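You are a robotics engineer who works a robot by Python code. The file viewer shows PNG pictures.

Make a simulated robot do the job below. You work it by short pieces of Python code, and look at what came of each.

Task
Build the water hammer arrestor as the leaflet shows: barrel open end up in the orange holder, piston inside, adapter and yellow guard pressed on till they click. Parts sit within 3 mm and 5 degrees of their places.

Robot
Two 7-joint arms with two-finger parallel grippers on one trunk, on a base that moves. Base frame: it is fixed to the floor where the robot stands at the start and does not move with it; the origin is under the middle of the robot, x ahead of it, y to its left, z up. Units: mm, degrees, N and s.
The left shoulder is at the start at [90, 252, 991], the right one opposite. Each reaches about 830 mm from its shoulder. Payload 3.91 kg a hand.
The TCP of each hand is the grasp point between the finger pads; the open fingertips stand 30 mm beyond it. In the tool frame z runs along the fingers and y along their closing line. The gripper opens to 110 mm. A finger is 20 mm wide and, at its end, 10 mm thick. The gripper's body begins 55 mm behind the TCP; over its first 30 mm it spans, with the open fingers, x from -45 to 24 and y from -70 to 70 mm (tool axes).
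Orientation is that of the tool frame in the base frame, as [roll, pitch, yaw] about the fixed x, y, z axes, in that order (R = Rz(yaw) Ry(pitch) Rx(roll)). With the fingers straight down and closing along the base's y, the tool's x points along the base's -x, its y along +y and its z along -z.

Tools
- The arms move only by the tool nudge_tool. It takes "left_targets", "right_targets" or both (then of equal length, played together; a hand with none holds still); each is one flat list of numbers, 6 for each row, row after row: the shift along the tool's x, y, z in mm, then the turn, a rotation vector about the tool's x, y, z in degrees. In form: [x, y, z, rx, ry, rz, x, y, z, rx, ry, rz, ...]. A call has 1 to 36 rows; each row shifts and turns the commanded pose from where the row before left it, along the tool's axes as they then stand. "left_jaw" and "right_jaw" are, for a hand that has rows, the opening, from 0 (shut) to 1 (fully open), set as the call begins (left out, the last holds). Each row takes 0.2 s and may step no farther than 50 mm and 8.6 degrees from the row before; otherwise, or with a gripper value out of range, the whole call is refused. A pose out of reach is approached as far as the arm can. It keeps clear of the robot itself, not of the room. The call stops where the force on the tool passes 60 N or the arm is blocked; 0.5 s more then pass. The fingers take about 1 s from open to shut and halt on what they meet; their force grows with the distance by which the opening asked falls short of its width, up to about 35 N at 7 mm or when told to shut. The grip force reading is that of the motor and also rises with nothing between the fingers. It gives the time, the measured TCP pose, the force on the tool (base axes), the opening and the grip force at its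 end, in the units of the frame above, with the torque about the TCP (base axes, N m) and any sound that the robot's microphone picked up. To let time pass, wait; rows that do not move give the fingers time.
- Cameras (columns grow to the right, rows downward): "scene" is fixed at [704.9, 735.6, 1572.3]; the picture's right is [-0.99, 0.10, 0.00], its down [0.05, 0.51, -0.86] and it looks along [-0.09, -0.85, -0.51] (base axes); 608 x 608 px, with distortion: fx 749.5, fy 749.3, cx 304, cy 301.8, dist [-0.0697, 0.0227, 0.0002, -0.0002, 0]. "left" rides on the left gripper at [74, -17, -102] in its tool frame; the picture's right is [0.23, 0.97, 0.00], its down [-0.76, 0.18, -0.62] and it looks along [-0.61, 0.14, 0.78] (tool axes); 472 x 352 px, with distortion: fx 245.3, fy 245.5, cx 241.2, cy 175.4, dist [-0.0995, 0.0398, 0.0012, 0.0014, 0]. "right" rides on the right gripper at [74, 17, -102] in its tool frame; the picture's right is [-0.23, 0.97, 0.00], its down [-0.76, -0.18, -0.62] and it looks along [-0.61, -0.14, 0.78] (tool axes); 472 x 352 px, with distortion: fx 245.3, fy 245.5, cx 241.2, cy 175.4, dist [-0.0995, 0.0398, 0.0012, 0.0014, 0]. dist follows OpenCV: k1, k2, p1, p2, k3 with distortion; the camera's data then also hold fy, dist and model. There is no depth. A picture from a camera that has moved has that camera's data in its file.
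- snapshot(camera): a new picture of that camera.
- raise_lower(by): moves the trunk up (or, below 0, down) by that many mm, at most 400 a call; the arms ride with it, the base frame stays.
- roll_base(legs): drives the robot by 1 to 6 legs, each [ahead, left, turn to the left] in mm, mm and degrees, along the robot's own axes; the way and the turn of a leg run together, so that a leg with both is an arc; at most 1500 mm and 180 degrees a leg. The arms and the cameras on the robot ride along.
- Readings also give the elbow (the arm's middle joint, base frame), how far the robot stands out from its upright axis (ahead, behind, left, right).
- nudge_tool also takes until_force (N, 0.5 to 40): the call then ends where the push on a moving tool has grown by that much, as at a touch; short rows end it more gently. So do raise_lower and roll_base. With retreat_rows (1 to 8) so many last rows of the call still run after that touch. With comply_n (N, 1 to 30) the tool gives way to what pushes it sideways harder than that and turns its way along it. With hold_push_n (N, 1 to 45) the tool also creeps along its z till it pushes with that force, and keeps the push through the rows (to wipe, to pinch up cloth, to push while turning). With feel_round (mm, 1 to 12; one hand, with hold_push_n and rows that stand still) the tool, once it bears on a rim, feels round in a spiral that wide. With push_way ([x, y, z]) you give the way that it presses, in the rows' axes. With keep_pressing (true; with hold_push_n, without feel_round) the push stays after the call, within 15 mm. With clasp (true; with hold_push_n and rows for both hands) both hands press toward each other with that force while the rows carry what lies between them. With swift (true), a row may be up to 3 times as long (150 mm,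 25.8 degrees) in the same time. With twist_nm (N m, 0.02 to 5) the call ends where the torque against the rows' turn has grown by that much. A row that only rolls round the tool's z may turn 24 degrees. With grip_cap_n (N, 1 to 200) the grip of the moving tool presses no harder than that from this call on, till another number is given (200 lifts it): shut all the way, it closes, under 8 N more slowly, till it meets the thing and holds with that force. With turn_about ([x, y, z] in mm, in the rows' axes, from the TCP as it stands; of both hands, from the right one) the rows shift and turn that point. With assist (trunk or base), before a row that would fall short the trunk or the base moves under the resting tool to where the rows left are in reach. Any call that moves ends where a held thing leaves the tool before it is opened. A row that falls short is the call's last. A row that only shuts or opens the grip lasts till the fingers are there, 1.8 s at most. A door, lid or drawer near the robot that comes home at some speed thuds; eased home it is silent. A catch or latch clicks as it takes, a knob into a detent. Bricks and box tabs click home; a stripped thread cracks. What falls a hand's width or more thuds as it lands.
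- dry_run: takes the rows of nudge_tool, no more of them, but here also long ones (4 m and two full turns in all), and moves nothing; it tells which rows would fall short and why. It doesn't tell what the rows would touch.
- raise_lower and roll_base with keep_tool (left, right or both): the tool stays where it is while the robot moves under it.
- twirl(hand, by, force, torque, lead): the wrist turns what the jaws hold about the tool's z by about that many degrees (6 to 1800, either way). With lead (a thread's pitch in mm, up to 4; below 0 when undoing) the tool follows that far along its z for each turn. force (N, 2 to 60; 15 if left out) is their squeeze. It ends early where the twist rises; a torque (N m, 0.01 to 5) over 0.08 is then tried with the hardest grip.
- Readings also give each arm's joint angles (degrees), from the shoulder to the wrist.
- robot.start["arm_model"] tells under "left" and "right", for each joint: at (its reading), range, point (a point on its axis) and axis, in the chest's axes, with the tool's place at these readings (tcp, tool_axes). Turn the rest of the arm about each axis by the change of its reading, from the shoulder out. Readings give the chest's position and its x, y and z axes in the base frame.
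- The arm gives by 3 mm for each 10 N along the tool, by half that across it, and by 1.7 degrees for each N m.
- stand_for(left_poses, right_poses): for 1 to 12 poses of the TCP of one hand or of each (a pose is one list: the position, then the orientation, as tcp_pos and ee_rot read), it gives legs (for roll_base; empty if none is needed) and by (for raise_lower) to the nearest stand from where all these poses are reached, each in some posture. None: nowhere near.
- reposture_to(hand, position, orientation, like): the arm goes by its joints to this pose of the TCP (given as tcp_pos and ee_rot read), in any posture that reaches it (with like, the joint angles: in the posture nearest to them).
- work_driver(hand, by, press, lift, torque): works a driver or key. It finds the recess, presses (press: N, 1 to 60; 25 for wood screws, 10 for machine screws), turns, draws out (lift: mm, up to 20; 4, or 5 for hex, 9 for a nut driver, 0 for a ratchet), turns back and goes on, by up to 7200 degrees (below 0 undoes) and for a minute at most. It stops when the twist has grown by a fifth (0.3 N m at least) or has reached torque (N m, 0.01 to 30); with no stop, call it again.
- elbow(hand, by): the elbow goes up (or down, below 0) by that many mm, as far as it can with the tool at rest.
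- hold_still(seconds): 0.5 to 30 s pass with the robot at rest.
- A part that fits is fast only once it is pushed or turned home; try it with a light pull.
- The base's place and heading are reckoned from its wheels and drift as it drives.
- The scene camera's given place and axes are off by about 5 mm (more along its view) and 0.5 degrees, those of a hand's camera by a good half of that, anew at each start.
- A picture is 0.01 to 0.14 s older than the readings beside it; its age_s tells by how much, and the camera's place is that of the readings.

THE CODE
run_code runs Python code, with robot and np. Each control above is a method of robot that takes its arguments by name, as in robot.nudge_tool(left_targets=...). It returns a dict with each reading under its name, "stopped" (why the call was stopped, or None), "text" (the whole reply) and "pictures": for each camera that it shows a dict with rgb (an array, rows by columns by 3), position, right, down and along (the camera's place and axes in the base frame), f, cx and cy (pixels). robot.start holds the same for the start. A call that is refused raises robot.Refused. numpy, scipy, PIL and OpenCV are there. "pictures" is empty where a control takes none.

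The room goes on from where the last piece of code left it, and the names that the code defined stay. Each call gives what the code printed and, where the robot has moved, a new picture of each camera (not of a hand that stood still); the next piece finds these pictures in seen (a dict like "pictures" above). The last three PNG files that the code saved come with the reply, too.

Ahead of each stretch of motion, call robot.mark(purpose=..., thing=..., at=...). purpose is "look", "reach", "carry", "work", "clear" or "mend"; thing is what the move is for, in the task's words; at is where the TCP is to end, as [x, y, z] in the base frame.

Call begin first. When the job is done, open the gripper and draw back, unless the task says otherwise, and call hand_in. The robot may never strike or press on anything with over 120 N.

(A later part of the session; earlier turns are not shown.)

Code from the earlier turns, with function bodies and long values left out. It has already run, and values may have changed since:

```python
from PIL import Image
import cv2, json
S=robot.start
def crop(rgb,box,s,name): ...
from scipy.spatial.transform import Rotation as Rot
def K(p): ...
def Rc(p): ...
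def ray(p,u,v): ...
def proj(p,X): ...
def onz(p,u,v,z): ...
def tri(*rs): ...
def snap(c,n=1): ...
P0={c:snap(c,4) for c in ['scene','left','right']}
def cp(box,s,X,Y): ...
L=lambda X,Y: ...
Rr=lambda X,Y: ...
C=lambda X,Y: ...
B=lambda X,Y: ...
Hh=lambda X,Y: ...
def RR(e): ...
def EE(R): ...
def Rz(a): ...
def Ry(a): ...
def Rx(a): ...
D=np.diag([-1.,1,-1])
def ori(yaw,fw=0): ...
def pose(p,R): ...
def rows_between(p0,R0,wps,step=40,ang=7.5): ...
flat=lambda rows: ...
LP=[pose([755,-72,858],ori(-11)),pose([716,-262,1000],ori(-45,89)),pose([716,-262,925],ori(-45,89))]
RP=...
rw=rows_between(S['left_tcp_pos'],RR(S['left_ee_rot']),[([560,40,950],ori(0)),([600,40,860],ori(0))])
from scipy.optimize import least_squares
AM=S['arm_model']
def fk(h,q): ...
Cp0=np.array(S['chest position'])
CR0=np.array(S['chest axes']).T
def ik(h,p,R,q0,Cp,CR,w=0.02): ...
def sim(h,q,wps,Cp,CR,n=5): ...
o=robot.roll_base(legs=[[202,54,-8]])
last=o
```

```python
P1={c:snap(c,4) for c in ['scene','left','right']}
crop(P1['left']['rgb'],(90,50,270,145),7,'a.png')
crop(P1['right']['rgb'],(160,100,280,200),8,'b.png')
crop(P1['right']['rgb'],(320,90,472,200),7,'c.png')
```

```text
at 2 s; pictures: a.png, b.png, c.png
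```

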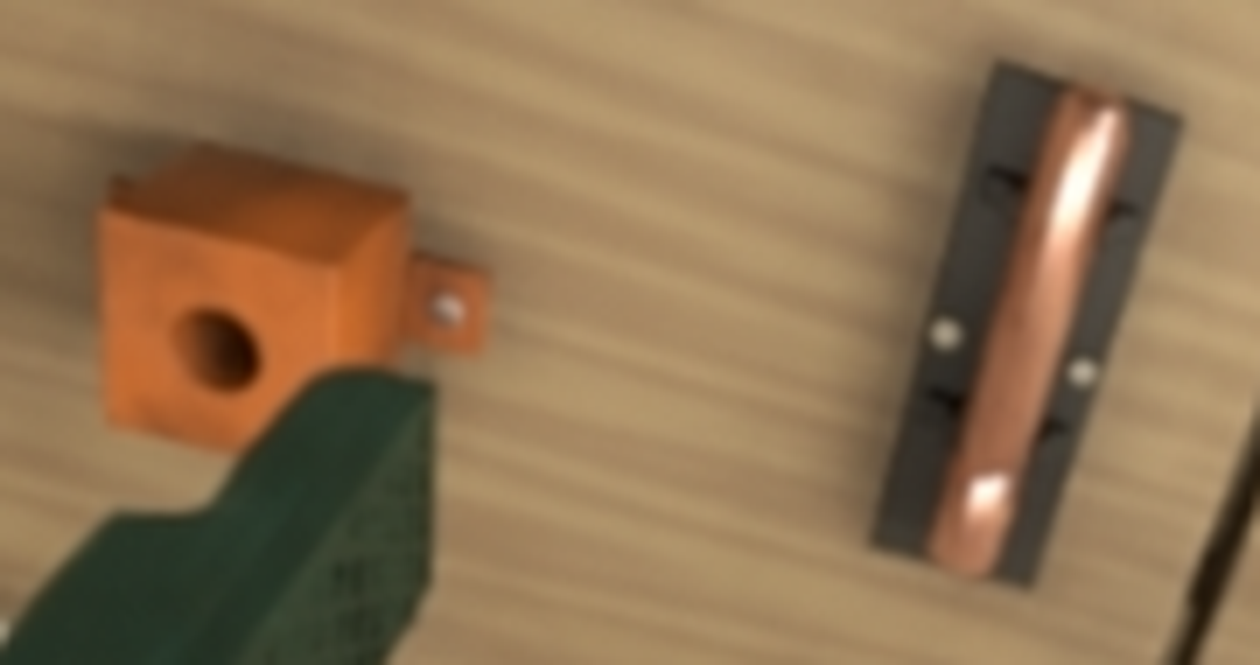

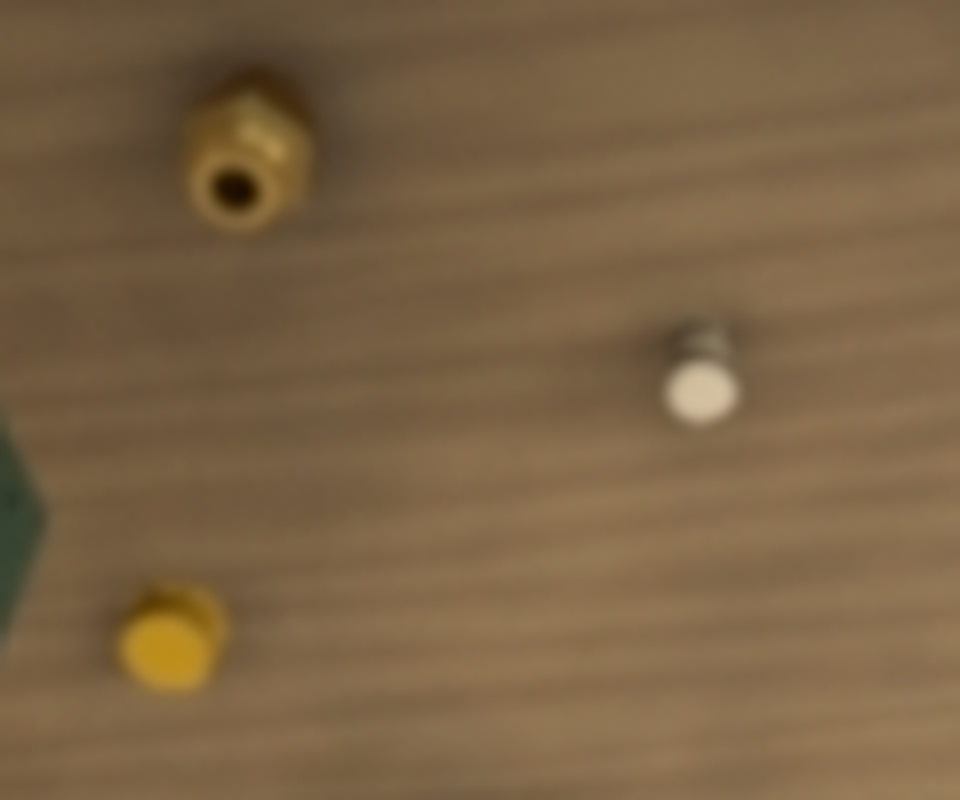

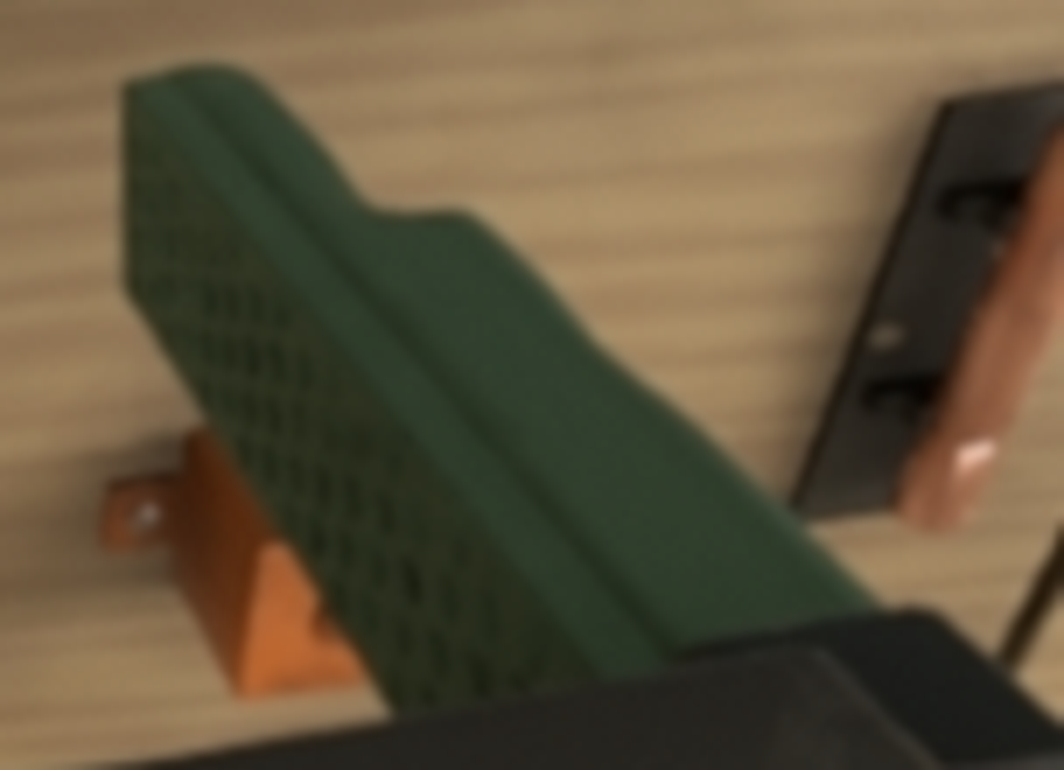

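```python
def tp(o,h): return np.array(o[h+'_tcp_pos'],float),RR(o[h+'_ee_rot'])
def overlay(p,pts,box,s,name,col=(255,0,255),rad=3,gain=1):
    im=np.array(Image.fromarray(np.clip(p['rgb'].astype(float)*gain,0,255).astype(np.uint8)).crop(box).resize((int((box[2]-box[0])*s),int((box[3]-box[1])*s)),Image.LANCZOS))
    if len(pts):
        for u,v in proj(p,pts): cv2.circle(im,(int(round((u+.5-box[0])*s)),int(round((v+.5-box[1])*s))),rad,col,-1)
    if name: Image.fromarray(im).save(name)
    return im
for h,bs,nm in (('left',[(110,90,170,150),(305,130,365,190)],'a.png'),('right',[(120,130,180,190),(320,85,380,145)],'b.png')):
    p,R=tp(last,h);w=last[h+'_gripper_width']/2
    print(R.T@(P1[h]['position']-p),np.round(R.T@Rc(P1[h]),4).tolist())
    pts=[p+R@np.array([x,y,z]) for x in(-10,10) for y in(-w,w) for z in (30,20,10,0)]
    Image.fromarray(np.hstack([overlay(P1[h],pts,b,10,None,gain=1.8) for b in bs])).save(nm)
```

```text
[  72.2  -18.5 -103.4] [[0.229, -0.7603, -0.6079], [0.9734, 0.1784, 0.1434], [-0.0006, -0.6246, 0.7809]]
[  74.    17.  -103.2] [[-0.2273, -0.7623, -0.606], [0.9738, -0.1763, -0.1432], [0.0023, -0.6228, 0.7825]]
at 2 s; pictures: a.png, b.png
```

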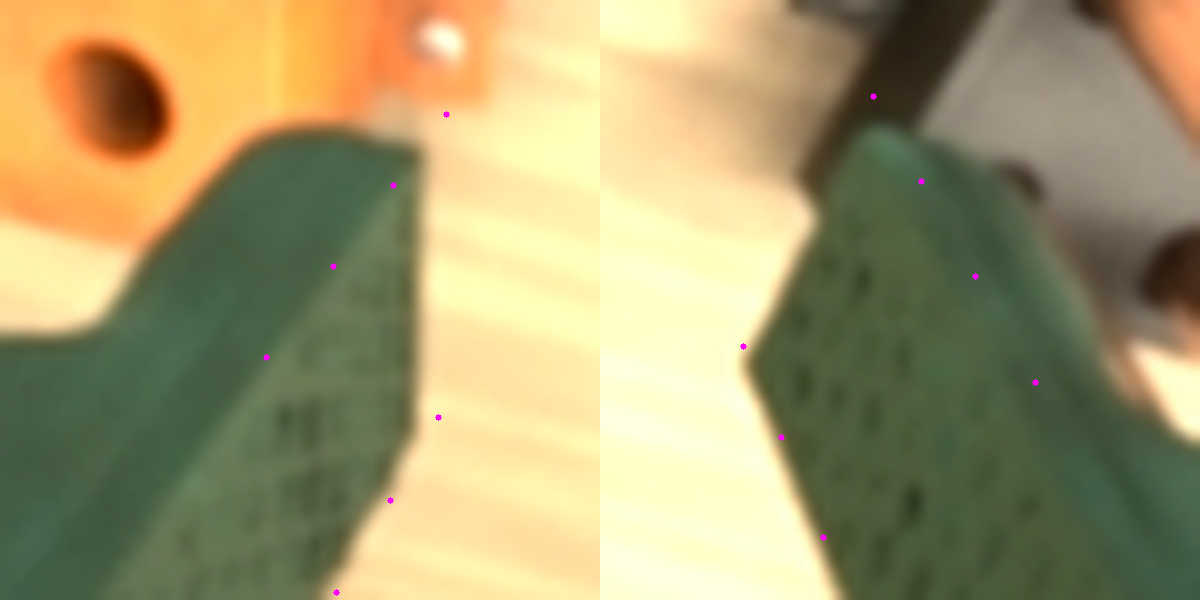

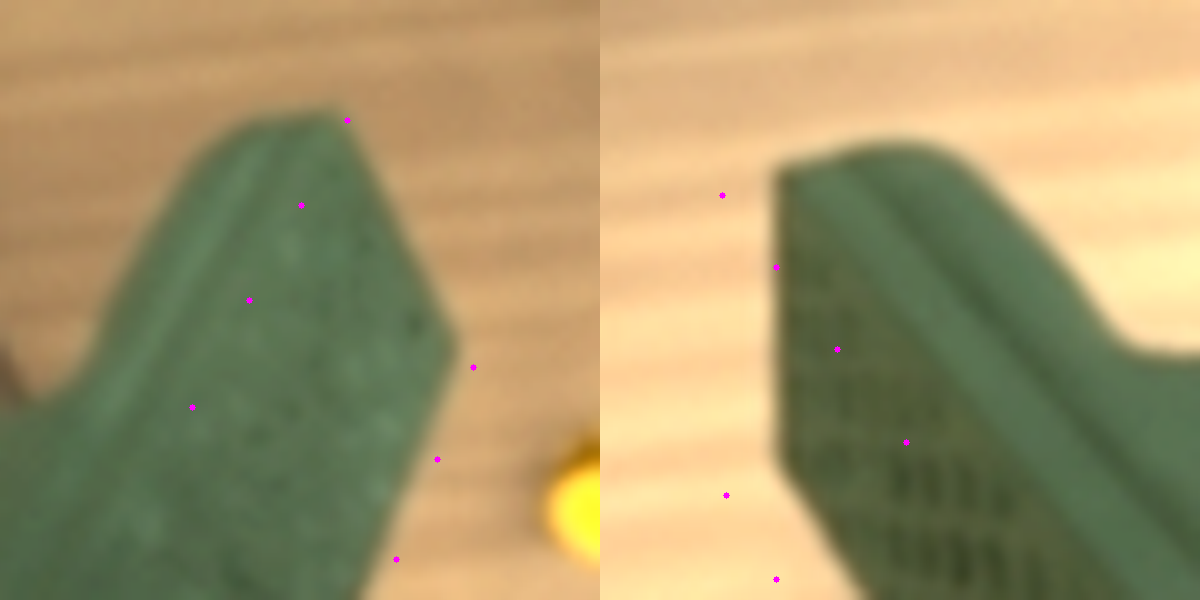

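```python
for h in('left','right'): print(S['pictures'][h]['position'],P0[h]['position'],P1[h]['position'],seen[h]['position'])
o=robot.snapshot(camera='left');print(o.keys());print(o['text'])
# nominal mounts
def ortho(M):
    u,s,v=np.linalg.svd(M);return u@v
MT={'left':np.array([74,-17,-102.]),'right':np.array([74,17,-102.])}
MR={'left':ortho(np.array([[0.228,-0.7613,-0.607],[0.9736,0.1777,0.1428],[0,-0.6237,0.7817]])),'right':ortho(np.array([[-0.228,-0.7613,-0.607],[0.9736,-0.1777,-0.1428],[0,-0.6237,0.7817]]))}
VIEWS={'s':('scene',P0['scene'],1),'l0':('left',P0['left'],0),'r0':('right',P0['right'],0),'l1':('left',P1['left'],1),'r1':('right',P1['right'],1)}
OBS=[]
def add(v,box,s,d,sig=0.5):
    for k,(X,Y) in d.items(): OBS.append((v,k,cp(box,s,X,Y),sig))
add('l0',(110,110),6,dict(cs_p=(612,407),cs_m=(522,375),pn_p=(692,270),pn_m=(565,226),pf_p=(568,525),pf_m=(457,487),hs_p=(168,320)))
add('r0',(150,140),7,dict(pis=(722,430),ada=(413,281),gua=(282,550)))
add('s',(170,430),8,dict(cs_p=(468,362),pn_p=(868,420),pf_p=(68,368),pf_m=(130,175)))
add('s',(255,255),10,dict(pis=(401,503),ada=(835,227),gua=(175,133)))
add('s',(200,335),12,dict(hs_p=(337,762),hf_p=(128,358),hn_p=(545,380),hn_m=(610,148),hf_m=(203,125),hole=(368,246)))
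add('l1',(90,50),7,dict(cs_p=(1082,372),cs_m=(945,333),pn_p=(1185,120),pn_m=(997,62),pf_p=(1033,590),pf_m=(868,545),hs_p=(447,309),hn_p=(338,267),hn_m=(99,207),hf_m=(107,424),hole=(216,350)))
add('r1',(160,100),8,dict(pis=(702,392),ada=(235,189),gua=(168,652)))
add('r1',(320,90),7,dict(cs_m=(886,335),pn_m=(945,103),pf_m=(795,518),hn_m=(264,543),hf_m=(240,697)))
FO=[]  # known points in the tool frame
def addf(h,box,s,lst,sig=0.8):
    for X,(a,b) in lst: FO.append((h,np.array(X,float),cp(box,s,a,b),sig))
addf('left',(110,90),10,[((10,-55,30),(425,147)),((-10,-55,30),(417,432))])
addf('left',(305,130),10,[((10,55,30),(262,125)),((-10,55,30),(143,362))])
addf('right',(120,130),10,[((10,-55,30),(342,104)),((-10,-55,30),(462,345))])
addf('right',(320,85),10,[((10,55,30),(174,165)),((-10,55,30),(176,462))])
def corr(p,dt,dr):
    q=dict(p);R=Rc(p);R2=ortho(R)@Rot.from_rotvec(np.radians(dr)).as_matrix()
    q['position']=np.array(p['position'])+R@dt;q['right'],q['down'],q['along']=R2.T;return q
def toolcam(h):
    q=dict(P0[h]);q['position']=MT[h];q['right'],q['down'],q['along']=MR[h].T;return q
CAL={};PTS={};PRI=[]
def BA(verbose=True):
    names=sorted({k for _,k,_,_ in OBS if sum(1 for o in OBS if o[1]==k)>1});cams=['scene','left','right'];vs=[v for v in VIEWS if v!='s']
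    X0=np.array([tri(*[ray(VIEWS[v][1],*uv) for v,kk,uv,_ in OBS if kk==k])[0] for k in names])
    def unpack(x):
        cal={c:(x[6*i:6*i+3],x[6*i+3:6*i+6]) for i,c in enumerate(cams)};od=x[18:21];fz=x[21:23]
        vv=x[23:23+6*len(vs)].reshape(-1,6);X=x[23+6*len(vs):].reshape(-1,3);V={}
        for v,(c,p,ep) in VIEWS.items():
            q=corr(p,*cal[c])
            if v!='s': e=vv[vs.index(v)];q=corr(q,e[:3],e[3:])
            if ep==0:
                R=Rz(od[2]);q['position']=R@q['position']+[od[0],od[1],0]
                for a in('right','down','along'):q[a]=R@q[a]
            V[v]=q
        return cal,od,fz,vv,X,V
    def f(x):
        cal,od,fz,vv,X,V=unpack(x);r=[]
        for v in V:
            ob=[o for o in OBS if o[0]==v and o[1] in names]
            if ob: r+=list(((proj(V[v],[X[names.index(o[1])] for o in ob])-[o[2] for o in ob])/np.array([[o[3]] for o in ob])).ravel())
        for h,P,uv,s in FO: r+=list((proj(corr(toolcam(h),*cal[h]),P+[0,np.sign(P[1])*fz[1],fz[0]])[0]-uv)/s)
        for c in cams: r+=list(cal[c][0]/(5 if c=='scene' else 2.5))+list(cal[c][1]/(.5 if c=='scene' else .25))
        r+=list(od/[4,4,.4])+list(fz/[1,.5])+list((vv/[.5,.5,.5,.07,.07,.07]).ravel())
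        for k,ax,val,s in PRI: r.append((X[names.index(k)][ax]-val)/s)
        return np.array(r)
    s=least_squares(f,np.r_[np.zeros(23+6*len(vs)),X0.ravel()],loss='soft_l1',f_scale=2)
    cal,od,fz,vv,X,V=unpack(s.x);sd=np.sqrt(np.diag(np.linalg.inv(s.jac.T@s.jac)))[23+6*len(vs):].reshape(-1,3)
    CAL.update(cal);PTS.update(dict(zip(names,X)))
    if verbose:
        print('rms',np.sqrt(np.mean(s.fun**2)),'max',np.abs(s.fun).max(),'od',od.round(2).tolist(),fz)
        for c in cams: print(c,cal[c][0],cal[c][1].round(2).tolist())
        for k,x_,d in zip(names,X,sd): print(k,x_,d)
    return V
V=BA()
```

```text
[ 355.9  -60.7 1269.4] [ 355.9  -60.7 1269.4] [ 544.1  -68.4 1270.2] [ 544.1  -68.4 1270.2]
[ 207.6 -394.4 1233. ] [ 207.6 -394.4 1233. ] [ 350.  -379.8 1234. ] [ 350.  -379.8 1234. ]
dict_keys(['stopped', 'text', 'taken', 'pictures'])
taken
rms 0.4358670152354934 max 1.250758223218786 od [-2.02, -0.27, -0.04] [-0.   0.6]
scene [0.1 1.7 3.8] [-0.2, 0.42, -0.07]
left [-1.6  0.6 -1.1] [-0.07, 0.24, -0.02]
right [-0.9  1.1  1.7] [-0.26, -0.19, 0.07]
ada [ 497.1 -533.4  856.2] [1.8 2.2 3.9]
cs_m [717.4 -83.2 821.4] [2.2 1.6 3.4]
cs_p [724.  -45.6 822.3] [2.  1.6 2.8]
gua [ 620.1 -625.3  834.1] [2.4 3.1 4.2]
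hf_m [ 734.4 -289.5  877.3] [2.  1.5 2.8]
hn_m [ 679.6 -278.6  877.4] [1.8 1.3 2.7]
hn_p [ 690.4 -224.3  878.4] [1.9 1.7 3.1]
hole [ 712.8 -257.3  878.4] [2.  1.9 3.2]
hs_p [ 720.5 -218.   822.6] [2.  1.7 3.2]
pf_m [ 783.5 -101.6  820.1] [2.2 1.6 2.9]
pf_p [793.9 -53.3 819.9] [2.2 1.8 2.8]
pis [ 589.6 -461.7  842. ] [2.  1.7 3.5]
pn_m [647.6 -75.4 818.2] [1.9 1.5 3.3]
pn_p [655.3 -26.7 820. ] [1.8 1.6 2.9]
at 2 s; pictures: none, as the robot has not moved
```

```python
s_=V['s'];l1=V['l1']
for a,b in [((385,158),(213,533)),((389,190),(161,528)),((410,165),(204,573)),((412,195),(148,568))]:
    print(tri(ray(l1,*a),ray(s_,*b)))
def circ(c,ax,r,n=24):
    ax=np.array(ax,float)/np.linalg.norm(ax);u=np.cross(ax,[0,1,0.01]);u/=np.linalg.norm(u);v=np.cross(ax,u)
    return [np.array(c)+r*(np.cos(t)*u+np.sin(t)*v) for t in np.linspace(0,2*np.pi,n,endpoint=False)]
print(tri(ray(s_,*cp((170,430),8,908,238)),ray(l1,*cp((90,50),7,1098,84))))
print(tri(ray(s_,*cp((170,430),8,168,193)),ray(l1,*cp((90,50),7,962,556))))
ax=Rz(-11)@[1,0,0];e0=np.array([645,-49.8,840.]);e1=e0+ax*133
pts=circ(e1,ax,11)+circ(e0+ax*102,ax,11)+circ(e0+ax*10,ax,10.5)+[e0]
overlay(s_,pts,(170,430,300,500),8,'a.png',rad=2);overlay(l1,pts,(200,50,270,145),9,'b.png',rad=2);overlay(V['r1'],pts,(420,90,472,180),9,'c.png',rad=2)
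Cp=np.array(last['chest position']);CR=np.array(last['chest axes']).T
for t,yw in ((0,-45),(12,-45),(12,-30),(12,-60)):
    print(t,yw)
    sim('left',AM['left']['at'],[([758,-72,930],ori(-11,-t)),([758,-72,858],ori(-11,-t)),([750,-72,920],ori(-11,-t)),([705,-247,1020],ori(yw,90-t)),([705,-247,945],ori(yw,90-t))],Cp,CR)
```

```text
(array([737.7, 180.9, 957.2]), [0.4, 0.4])
(array([785.4, 196.2, 984.2]), [4.0, 4.0])
(array([747.1, 231.3, 956.5]), [0.3, 0.3])
(array([794.8, 244.5, 982.6]), [4.7, 4.7])
(array([645.3, -50.3, 839.4]), [0.5, 0.5])
(array([774.9, -74.6, 839.4]), [0.4, 0.4])
0 -45
   [758. -72. 930.] q [143.1   0.4 -92.9  63.7 106.3 -95.   60.5] err 0.0/0.0 elb [ 633.6  208.3 1085. ]
   [758. -72. 858.] q [137.2   1.7 -96.4  68.3 102.4 -88.4  62.7] err 0.0/0.0 elb [ 643.5  214.6 1049.9]
   [750. -72. 920.] q [142.4   1.3 -93.2  67.  106.  -93.8  62.6] err 0.0/0.0 elb [ 635.7  213.3 1081.5]
   [ 705. -247. 1020.] q [141.4  -3.6 -98.4  98.    8.1 -62.5 102.5] err 0.0/0.0 elb [ 631.3  185.5 1072. ]
   [ 705. -247.  945.] q [ 133.6   -4.9 -104.2   97.7   -2.1  -64.8  107.3] err 0.0/0.0 elb [ 637.7  177.9 1025. ]
12 -45
   [758. -72. 930.] q [ 140.7   -5.4  -91.8   48.2  112.5 -104.6   52.8] err 0.0/0.0 elb [ 628.2  175.1 1070.9]
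   [758. -72. 858.] q [134.5  -3.4 -94.8  53.7 109.5 -97.7  54.4] err 0.0/0.0 elb [ 638.7  185.4 1035.1]
   [750. -72. 920.] q [ 139.9   -3.9  -91.9   52.5  112.5 -103.    55.3] err 0.0/0.0 elb [ 631.9  183.4 1067.1]
   [ 705. -247. 1020.] q [143.8  -3.4 -94.3  95.9  26.9 -59.7  91. ] err 0.0/0.0 elb [ 627.3  187.1 1087.4]
   [ 705. -247.  945.] q [136.1  -4.2 -99.8  97.2  16.  -61.1  96.6] err 0.0/0.0 elb [ 636.5  181.2 1041.3]
12 -30
   [758. -72. 930.] q [ 140.7   -5.4  -91.8   48.2  112.5 -104.6   52.8] err 0.0/0.0 elb [ 628.2  175.1 1070.9]
   [758. -72. 858.] q [134.5  -3.4 -94.8  53.7 109.5 -97.7  54.4] err 0.0/0.0 elb [ 638.7  185.4 1035.1]
   [750. -72. 920.] q [ 139.9   -3.9  -91.9   52.5  112.5 -103.    55.3] err 0.0/0.0 elb [ 631.9  183.4 1067.1]
   [ 705. -247. 1020.] q [ 153.6  -12.1 -101.4   90.9   35.2  -71.7  103.2] err 0.0/0.0 elb [ 591.3  142.4 1131.4]
   [ 705. -247.  945.] q [ 147.   -14.4 -108.    92.2   27.3  -73.5  110.4] err 0.0/0.0 elb [ 601.4  129.1 1093.2]
12 -60
   [758. -72. 930.] q [ 140.7   -5.4  -91.8   48.2  112.5 -104.6   52.8] err 0.0/0.0 elb [ 628.2  175.1 1070.9]
   [758. -72. 858.] q [134.5  -3.4 -94.8  53.7 109.5 -97.7  54.4] err 0.0/0.0 elb [ 638.7  185.4 1035.1]
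   [750. -72. 920.] q [ 139.9   -3.9  -91.9   52.5  112.5 -103.    55.3] err 0.0/0.0 elb [ 631.9  183.4 1067.1]
   [ 705. -247. 1020.] q [133.5   2.6 -85.6  96.3  29.2 -44.7  71.7] err 0.0/0.0 elb [ 646.9  219.6 1034.6]
   [ 705. -247.  945.] q [123.9   2.8 -88.6  97.6  16.8 -44.4  75.1] err 0.0/0.0 elb [649.8 220.2 977.1]
at 2 s; pictures: a.png, b.png, c.png
```

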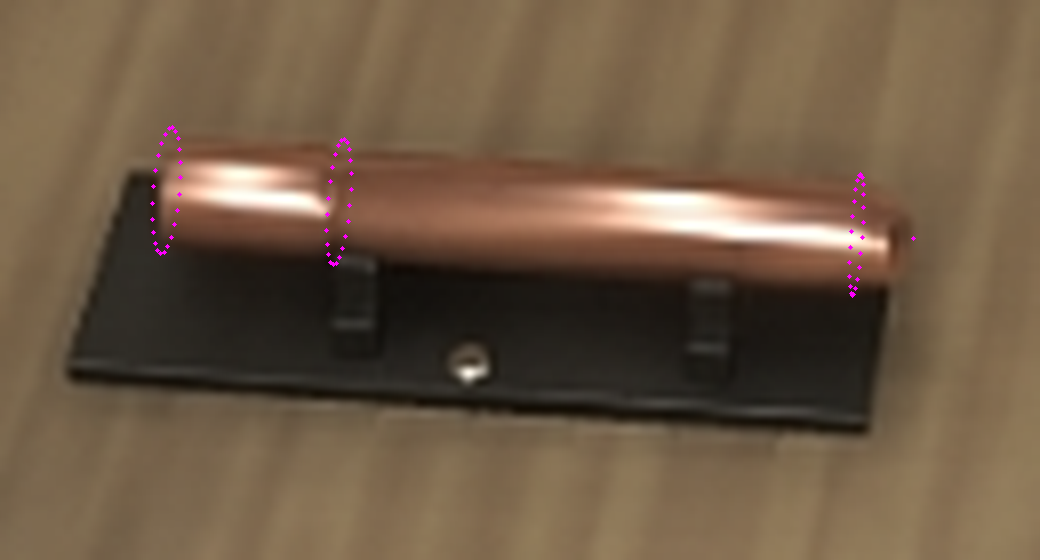

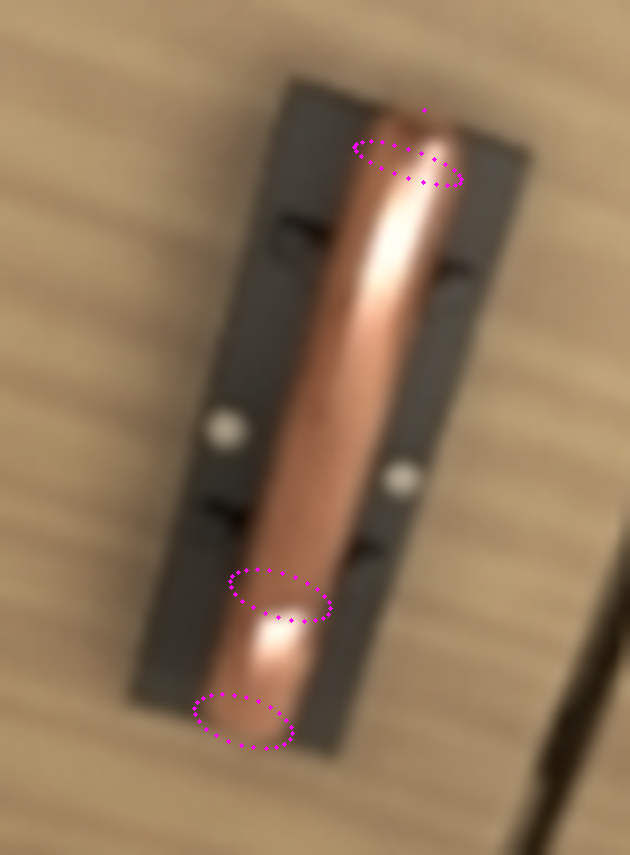

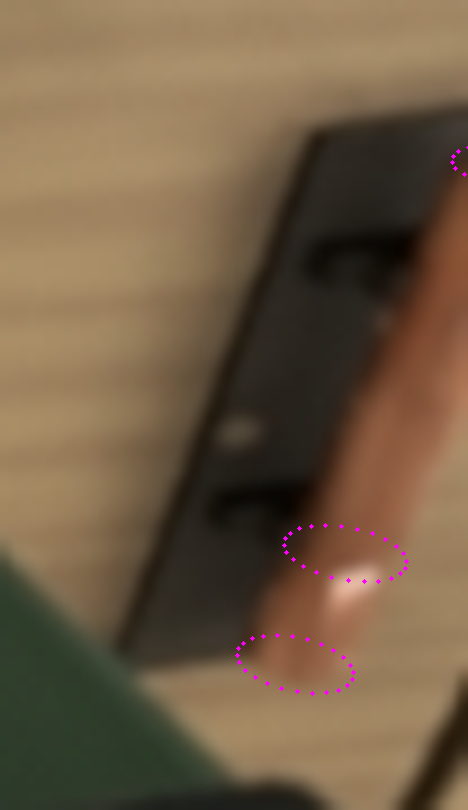

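```python
CUR={}
def est(o,h):
    p,R=tp(o,h)
    pic=o.get('pictures',{}).get(h) or robot.snapshot(camera=h)['pictures'][h]
    R2=ortho(Rc(pic))@MR[h].T;Rm=ortho(R+R2);p2=np.array(pic['position'])-Rm@MT[h]
    return (p+p2)/2,Rm
for h in('left','right'): CUR[h]=est(last,h)
def show(o,h):
    print('stopped:',o['stopped'])
    for ln in o['text'].split('\n'):
        oth='right' if h=='left' else 'left'
        if not ln.startswith((oth+'_','chest axes','trunk','robot x')): print(' ',ln)
def go(h,wps,jaw=None,dry=True,still=0,step=40,ang=7.5,**kw):
    global last
    rows=rows_between(*CUR[h],wps,step,ang)+[[0]*6]*still
    if dry:
        d=robot.dry_run(**{h+'_targets':flat(rows)})
        if 'every row is in reach' not in d['text']: print('DRY',d['text']);return None
    a={h+'_targets':flat(rows)}
    if jaw is not None:a[h+'_jaw']=jaw
    o=robot.nudge_tool(**a,**kw);last=o;show(o,h);e=est(o,h)
    if o['stopped'] or 'hold_push_n' in kw or 'comply_n' in kw: CUR[h]=e
    elif wps: CUR[h]=(np.array(wps[-1][0],float),wps[-1][1])
    print('  est',e[0],'cmd',CUR[h][0],'rot err',np.degrees(Rot.from_matrix(e[1]@CUR[h][1].T).as_rotvec()))
    return o
RG=ori(-10.8,-8)
G=np.array([774.9,-74.6,839.4])-ax*15-RG[:,2]*17
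robot.mark(purpose="reach",thing="barrel",at=[float(x) for x in G])
o=go('left',[(G-RG[:,2]*60,RG)],jaw=0.45)
```

```text
stopped: None
  time_s: 4.0
  left_tcp_pos: [770.3, -72.7, 918.1]
  left_ee_rot: [179.9, -8.0, 169.0]
  left_wrist_force: [1.2, -0.2, -0.6]
  left_moment: [-0.02, -0.01, 0.0]
  left_gripper_width: 49.1
  left_finger_force: 0.0
  left_joint angles: [139.3, -4.2, -91.6, 50.6, 108.2, -101.4, 53.1]
  left_elbow: [634.2, 181.0, 1063.5]
  left joints allow a turn about the tool's z of: [220.0, -120.0]
  stands out: [664.0, 321.0, 311.0, 591.0]
  chest position: [271.4, 31.1, 1002.8]
  est [770.5 -73.  918.4] cmd [770.7 -73.7 915.7] rot err [ 0.2  0.  -0.2]
at 4 s; pictures: scene, left
```

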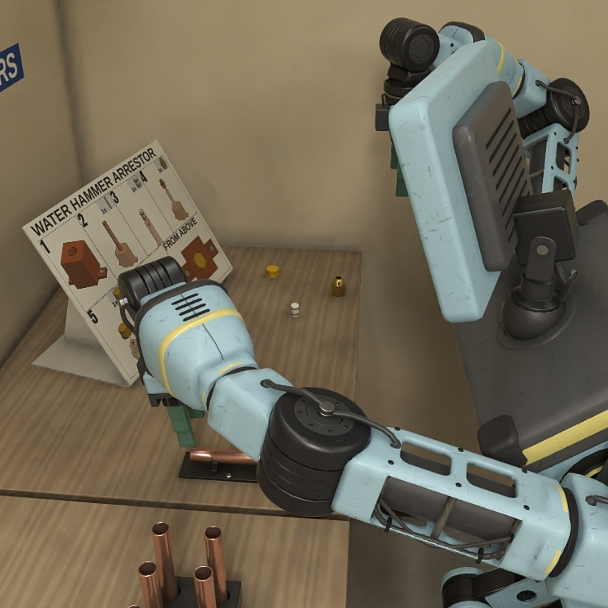

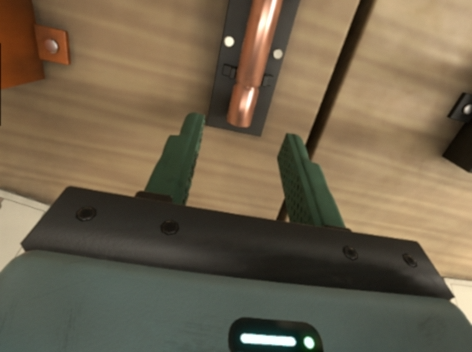

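```python
P2={c:snap(c,4) for c in ['scene','left']};O2=last
crop(P2['left']['rgb'],(170,20,320,170),7,'a.png')
crop(P2['left']['rgb'],(0,0,100,100),8,'b.png')
p,R=est(last,'left');w=24.8
pts=[p+R@np.array([x,y,z]) for x in(-10,10) for y in(w,w+10) for z in (30,)]
overlay(corr(P2['scene'],*CAL['scene']),pts,(160,400,240,480),10,'c.png')
```

```text
at 4 s; pictures: a.png, b.png, c.png
```

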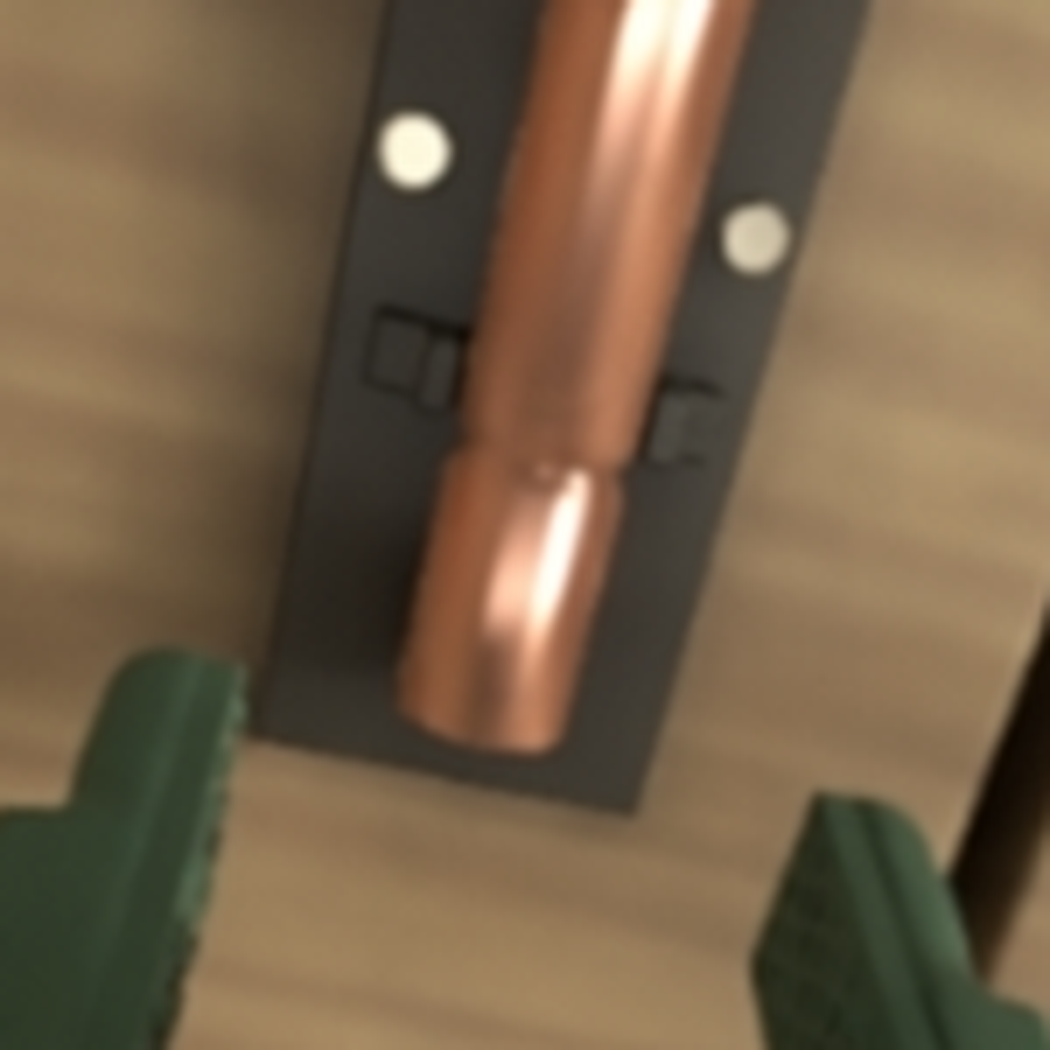

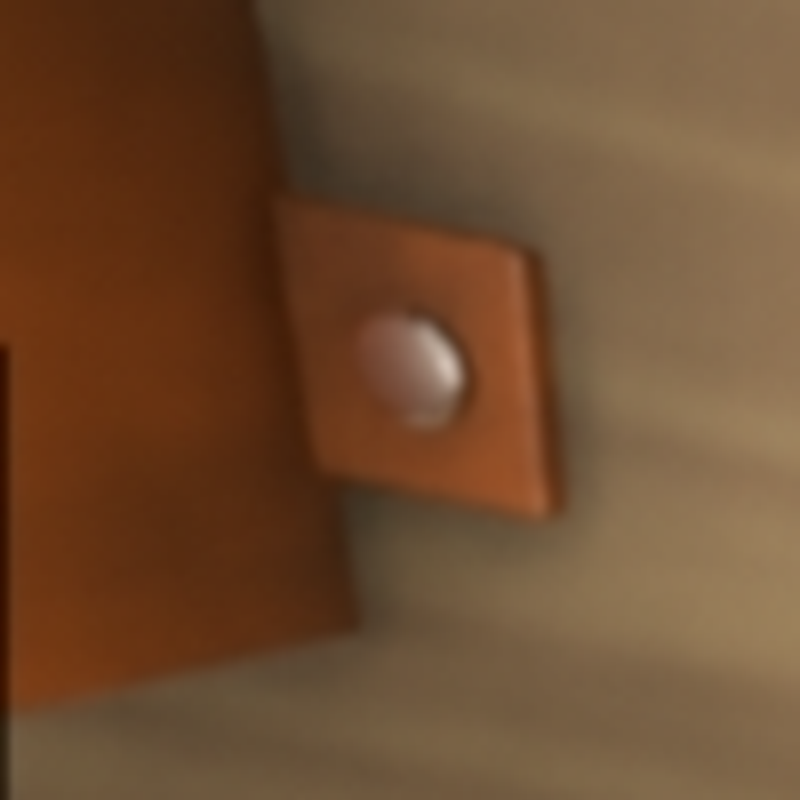

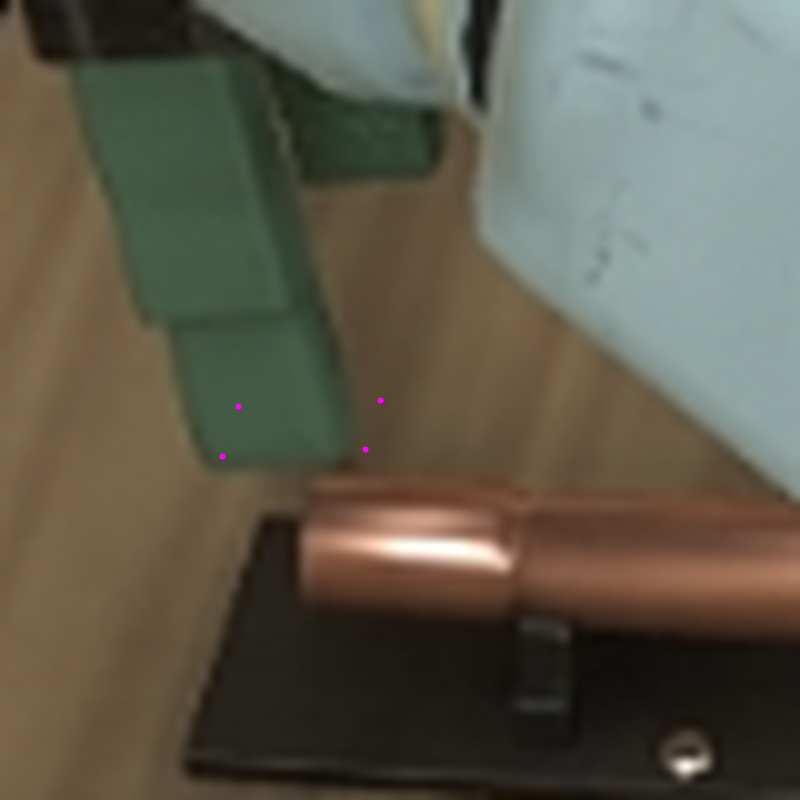

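```python
def withpose(pic,h,p,R):
    q=dict(pic);q['position']=p+R@MT[h];q['right'],q['down'],q['along']=(R@MR[h]).T;return q
VIEWS['l2']=('left',withpose(P2['left'],'left',p,R),1)
add('l2',(170,20),7,dict(cs_m=(415,151),cs_p=(755,238),pf_m=(254,736),pf_p=(636,816)))
add('l2',(0,0),8,dict(hs_p=(411,370)),0.8)
addf('left',(170,20),7,[((10,-24.8,30),(246,664)),((10,24.8,30),(815,793)),((-10,24.8,30),(750,968))])
WO=[('s',p+R@np.array([0,34.5,29.5]),cp((160,400),10,272,468),np.array([0.7,1.2]))]
import inspect
_BA=BA
def BA(verbose=True):
    names=sorted({k for _,k,_,_ in OBS if sum(1 for o in OBS if o[1]==k)>1});cams=['scene','left','right'];vs=[v for v in VIEWS if v!='s']
    X0=np.array([tri(*[ray(VIEWS[v][1],*uv) for v,kk,uv,_ in OBS if kk==k])[0] for k in names])
    def unpack(x):
        cal={c:(x[6*i:6*i+3],x[6*i+3:6*i+6]) for i,c in enumerate(cams)};od=x[18:21];fz=x[21:23]
        vv=x[23:23+6*len(vs)].reshape(-1,6);X=x[23+6*len(vs):].reshape(-1,3);V={}
        for v,(c,p,ep) in VIEWS.items():
            q=corr(p,*cal[c])
            if v!='s': e=vv[vs.index(v)];q=corr(q,e[:3],e[3:])
            if ep==0:
                R=Rz(od[2]);q['position']=R@q['position']+[od[0],od[1],0]
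                for a in('right','down','along'):q[a]=R@q[a]
            V[v]=q
        return cal,od,fz,vv,X,V
    def f(x):
        cal,od,fz,vv,X,V=unpack(x);r=[]
        for v in V:
            ob=[o for o in OBS if o[0]==v and o[1] in names]
            if ob: r+=list(((proj(V[v],[X[names.index(o[1])] for o in ob])-[o[2] for o in ob])/np.array([[o[3]] for o in ob])).ravel())
        for h,P,uv,s in FO: r+=list((proj(corr(toolcam(h),*cal[h]),P+[0,np.sign(P[1])*fz[1],fz[0]])[0]-uv)/s)
        for v,P,uv,s in WO: r+=list((proj(V[v],P)[0]-uv)/s)
        for c in cams: r+=list(cal[c][0]/(5 if c=='scene' else 2.5))+list(cal[c][1]/(.5 if c=='scene' else .25))
        r+=list(od/[4,4,.4])+list(fz/[1,.5])+list((vv/[.6,.6,.6,.07,.07,.07]).ravel())
        for k,ax,val,s in PRI: r.append((X[names.index(k)][ax]-val)/s)
        return np.array(r)
    s=least_squares(f,np.r_[np.zeros(23+6*len(vs)),X0.ravel()],loss='soft_l1',f_scale=2)
    cal,od,fz,vv,X,V=unpack(s.x);sd=np.sqrt(np.diag(np.linalg.inv(s.jac.T@s.jac)))[23+6*len(vs):].reshape(-1,3)
    CAL.update(cal);PTS.update(dict(zip(names,X)))
    if verbose:
        print('rms',np.sqrt(np.mean(s.fun**2)),'max',np.abs(s.fun).max(),'od',od.round(2).tolist(),fz)
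        for c in cams: print(c,cal[c][0],cal[c][1].round(2).tolist())
        for k,x_,d in zip(names,X,sd): print(k,x_,d)
    return V
V=BA()
l2=V['l2'];s_=V['s']
E1=tri(ray(s_,*cp((170,430),8,168,193)),ray(l2,*cp((170,20),7,481,715))));print(E1)
E0=tri(ray(s_,*cp((170,430),8,908,238)),ray(V['l1'],*cp((90,50),7,1098,84)));print(E0)
z=E1[0][2]
for a,b in [((399,690),(565,732)),((445,470),(623,510)),((470,390),(652,420)),((537,15),(742,50))]:
    A_,B_=[onz(l2,*cp((170,20),7,*q),z) for q in(a,b)];print((A_+B_)/2,np.linalg.norm(A_-B_),Rz(11)@((A_+B_)/2-E1[0]))
```

```text
Traceback (most recent call last):
  File "code14", line 46
    E1=tri(ray(s_,*cp((170,430),8,168,193)),ray(l2,*cp((170,20),7,481,715))));print(E1)
                                                                            ^
SyntaxError: unmatched ')'
at 4 s; pictures: none, as the robot has not moved
```

```python
def withpose(pic,h,p,R):
    q=dict(pic);q['position']=p+R@MT[h];q['right'],q['down'],q['along']=(R@MR[h]).T;return q
VIEWS['l2']=('left',withpose(P2['left'],'left',p,R),1)
add('l2',(170,20),7,dict(cs_m=(415,151),cs_p=(755,238),pf_m=(254,736),pf_p=(636,816)))
add('l2',(0,0),8,dict(hs_p=(411,370)),0.8)
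addf('left',(170,20),7,[((10,-24.8,30),(246,664)),((10,24.8,30),(815,793)),((-10,24.8,30),(750,968))])
WO=[('s',p+R@np.array([0,34.5,29.5]),cp((160,400),10,272,468),np.array([0.7,1.2]))]
def BA(verbose=True):
    names=sorted({k for _,k,_,_ in OBS if sum(1 for o in OBS if o[1]==k)>1});cams=['scene','left','right'];vs=[v for v in VIEWS if v!='s']
    X0=np.array([tri(*[ray(VIEWS[v][1],*uv) for v,kk,uv,_ in OBS if kk==k])[0] for k in names])
    def unpack(x):
        cal={c:(x[6*i:6*i+3],x[6*i+3:6*i+6]) for i,c in enumerate(cams)};od=x[18:21];fz=x[21:23]
        vv=x[23:23+6*len(vs)].reshape(-1,6);X=x[23+6*len(vs):].reshape(-1,3);V={}
        for v,(c,p,ep) in VIEWS.items():
            q=corr(p,*cal[c])
            if v!='s': e=vv[vs.index(v)];q=corr(q,e[:3],e[3:])
            if ep==0:
                R=Rz(od[2]);q['position']=R@q['position']+[od[0],od[1],0]
                for a in('right','down','along'):q[a]=R@q[a]
            V[v]=q
        return cal,od,fz,vv,X,V
    def f(x):
        cal,od,fz,vv,X,V=unpack(x);r=[]
        for v in V:
            ob=[o for o in OBS if o[0]==v and o[1] in names]
            if ob: r+=list(((proj(V[v],[X[names.index(o[1])] for o in ob])-[o[2] for o in ob])/np.array([[o[3]] for o in ob])).ravel())
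        for h,P,uv,s in FO: r+=list((proj(corr(toolcam(h),*cal[h]),P+[0,np.sign(P[1])*fz[1],fz[0]])[0]-uv)/s)
        for v,P,uv,s in WO: r+=list((proj(V[v],P)[0]-uv)/s)
        for c in cams: r+=list(cal[c][0]/(5 if c=='scene' else 2.5))+list(cal[c][1]/(.5 if c=='scene' else .25))
        r+=list(od/[4,4,.4])+list(fz/[1,.5])+list((vv/[.6,.6,.6,.07,.07,.07]).ravel())
        for k,ax,val,s in PRI: r.append((X[names.index(k)][ax]-val)/s)
        return np.array(r)
    s=least_squares(f,np.r_[np.zeros(23+6*len(vs)),X0.ravel()],loss='soft_l1',f_scale=2)
    cal,od,fz,vv,X,V=unpack(s.x);sd=np.sqrt(np.diag(np.linalg.inv(s.jac.T@s.jac)))[23+6*len(vs):].reshape(-1,3)
    CAL.update(cal);PTS.update(dict(zip(names,X)))
    if verbose:
        print('rms',np.sqrt(np.mean(s.fun**2)),'max',np.abs(s.fun).max(),'od',od.round(2).tolist(),fz)
        for c in cams: print(c,cal[c][0],cal[c][1].round(2).tolist())
        for k,x_,d in zip(names,X,sd): print(k,x_,d)
    return V
V=BA()
l2=V['l2'];s_=V['s']
E1=tri(ray(s_,*cp((170,430),8,168,193)),ray(l2,*cp((170,20),7,481,715)));print(E1)
E0=tri(ray(s_,*cp((170,430),8,908,238)),ray(V['l1'],*cp((90,50),7,1098,84)));print(E0)
z=E1[0][2]
for a,b in [((399,690),(565,732)),((445,470),(623,510)),((470,390),(652,420)),((537,15),(742,50))]:
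    A_,B_=[onz(l2,*cp((170,20),7,*q),z) for q in(a,b)];print((A_+B_)/2,np.linalg.norm(A_-B_),Rz(11)@((A_+B_)/2-E1[0]))
```

```text
rms 0.48190582405681515 max 1.8904958842568198 od [-1.01, -0.45, -0.01] [-0.1  0.7]
scene [1.9 0.  9.5] [-0.22, 0.39, -0.13]
left [-1.9  0.6 -1.4] [-0.04, 0.32, -0.01]
right [-1.6  1.2  1.4] [-0.24, 0.06, 0.08]
ada [ 496.7 -531.   858.8] [1.5 1.7 2.9]
cs_m [714.3 -82.3 825.9] [0.8 0.7 1.9]
cs_p [721.5 -44.8 826.3] [0.7 0.8 1.6]
gua [ 619.  -621.7  836.9] [1.9 2.3 3. ]
hf_m [ 732.4 -287.7  880.1] [1.1 1.1 1.7]
hn_m [ 678.  -277.   880.1] [1.  1.  1.7]
hn_p [ 688.6 -222.6  881.6] [1.  1.4 2. ]
hole [ 710.8 -255.4  881.5] [1.1 1.5 2.1]
hs_p [ 718.7 -216.6  826. ] [0.9 1.2 1.8]
pf_m [ 781.  -101.   823.8] [0.9 0.8 1.7]
pf_p [791.  -52.5 823.7] [0.9 0.8 1.7]
pis [ 588.6 -459.5  844.8] [1.5 1.3 2.4]
pn_m [645.7 -74.8 822.1] [1.2 1.  2.2]
pn_p [653.5 -26.5 823.6] [0.9 1.  1.8]
(array([772. , -73.7, 843.2]), [0.6, 0.6])
(array([643.6, -50.1, 842.9]), [0.5, 0.5])
[771.  -73.5 843.2] 19.464578625696916 [-1.1  0.1  0. ]
[746.3 -68.7 843.2] 19.54164217670452 [-26.2  -0.    0. ]
[737.5 -66.3 843.2] 19.352573421183134 [-35.3   0.7   0. ]
[702.5 -60.7 843.2] 20.06586699883729 [-70.7  -0.4   0. ]
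at 4 s; pictures: none, as the robot has not moved
```

```python
CUR['left']=(np.array([770.6,-73.2,917.8]),RG)
E1=np.array([771.5,-73.6,843.2])
G=E1-ax*14-RG[:,2]*18
robot.mark(purpose="reach",thing="barrel",at=[float(x) for x in G])
o=go('left',[(G,RG,20)])
if o and not o['stopped']:
    o=go('left',[],jaw=0,still=1,dry=False)
```

```text
stopped: None
  time_s: 5.0
  left_tcp_pos: [760.3, -71.2, 857.9]
  left_ee_rot: [179.8, -7.9, 169.1]
  left_wrist_force: [0.2, -0.5, -0.3]
  left_moment: [0.03, 0.0, 0.0]
  left_gripper_width: 49.1
  left_finger_force: 0.1
  left_joint angles: [134.7, -1.4, -94.6, 58.8, 106.3, -94.9, 57.0]
  left_elbow: [642.2, 198.5, 1040.9]
  left joints allow a turn about the tool's z of: [230.0, -120.0]
  stands out: [653.0, 321.0, 308.0, 592.0]
  chest position: [270.3, 30.1, 1004.0]
  est [760.3 -71.8 857.9] cmd [760.2 -71.4 861. ] rot err [ 0.2 -0.1 -0.2]
stopped: None
  time_s: 5.7
  left_tcp_pos: [760.2, -71.3, 857.5]
  left_ee_rot: [179.9, -7.9, 169.0]
  left_wrist_force: [-0.8, -1.1, 0.4]
  left_mean force: [-0.1, -0.2, 0.1]
  left_moment: [-0.04, 0.01, -0.02]
  left_gripper_width: 18.0
  left_finger_force: 34.9
  left_joint angles: [134.7, -1.3, -94.6, 58.9, 106.3, -94.9, 57.1]
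  left_elbow: [641.8, 194.3, 1037.4]
  left joints allow a turn about the tool's z of: [230.0, -120.0]
  stands out: [653.0, 321.0, 308.0, 592.0]
  chest position: [270.2, 30.0, 1004.0]
  est [760.2 -72.  857.5] cmd [760.2 -71.4 861. ] rot err [ 0.1 -0.1 -0.3]
at 6 s; pictures: scene, left
```

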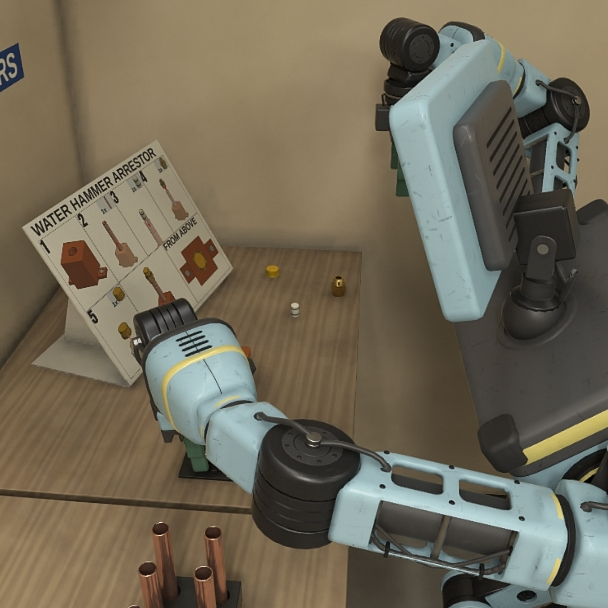

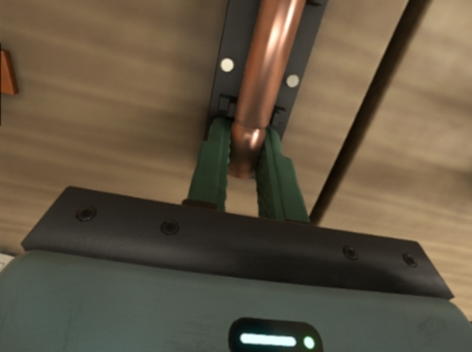

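```python
CUR['left']=(np.array([760.3,-71.9,858.6]),RG)
P3={c:snap(c,4) for c in ['scene','left']};p3,R3=est(last,'left')
crop(P3['left']['rgb'],(190,40,330,190),7,'a.png')
```

```text
at 6 s; pictures: a.png
```

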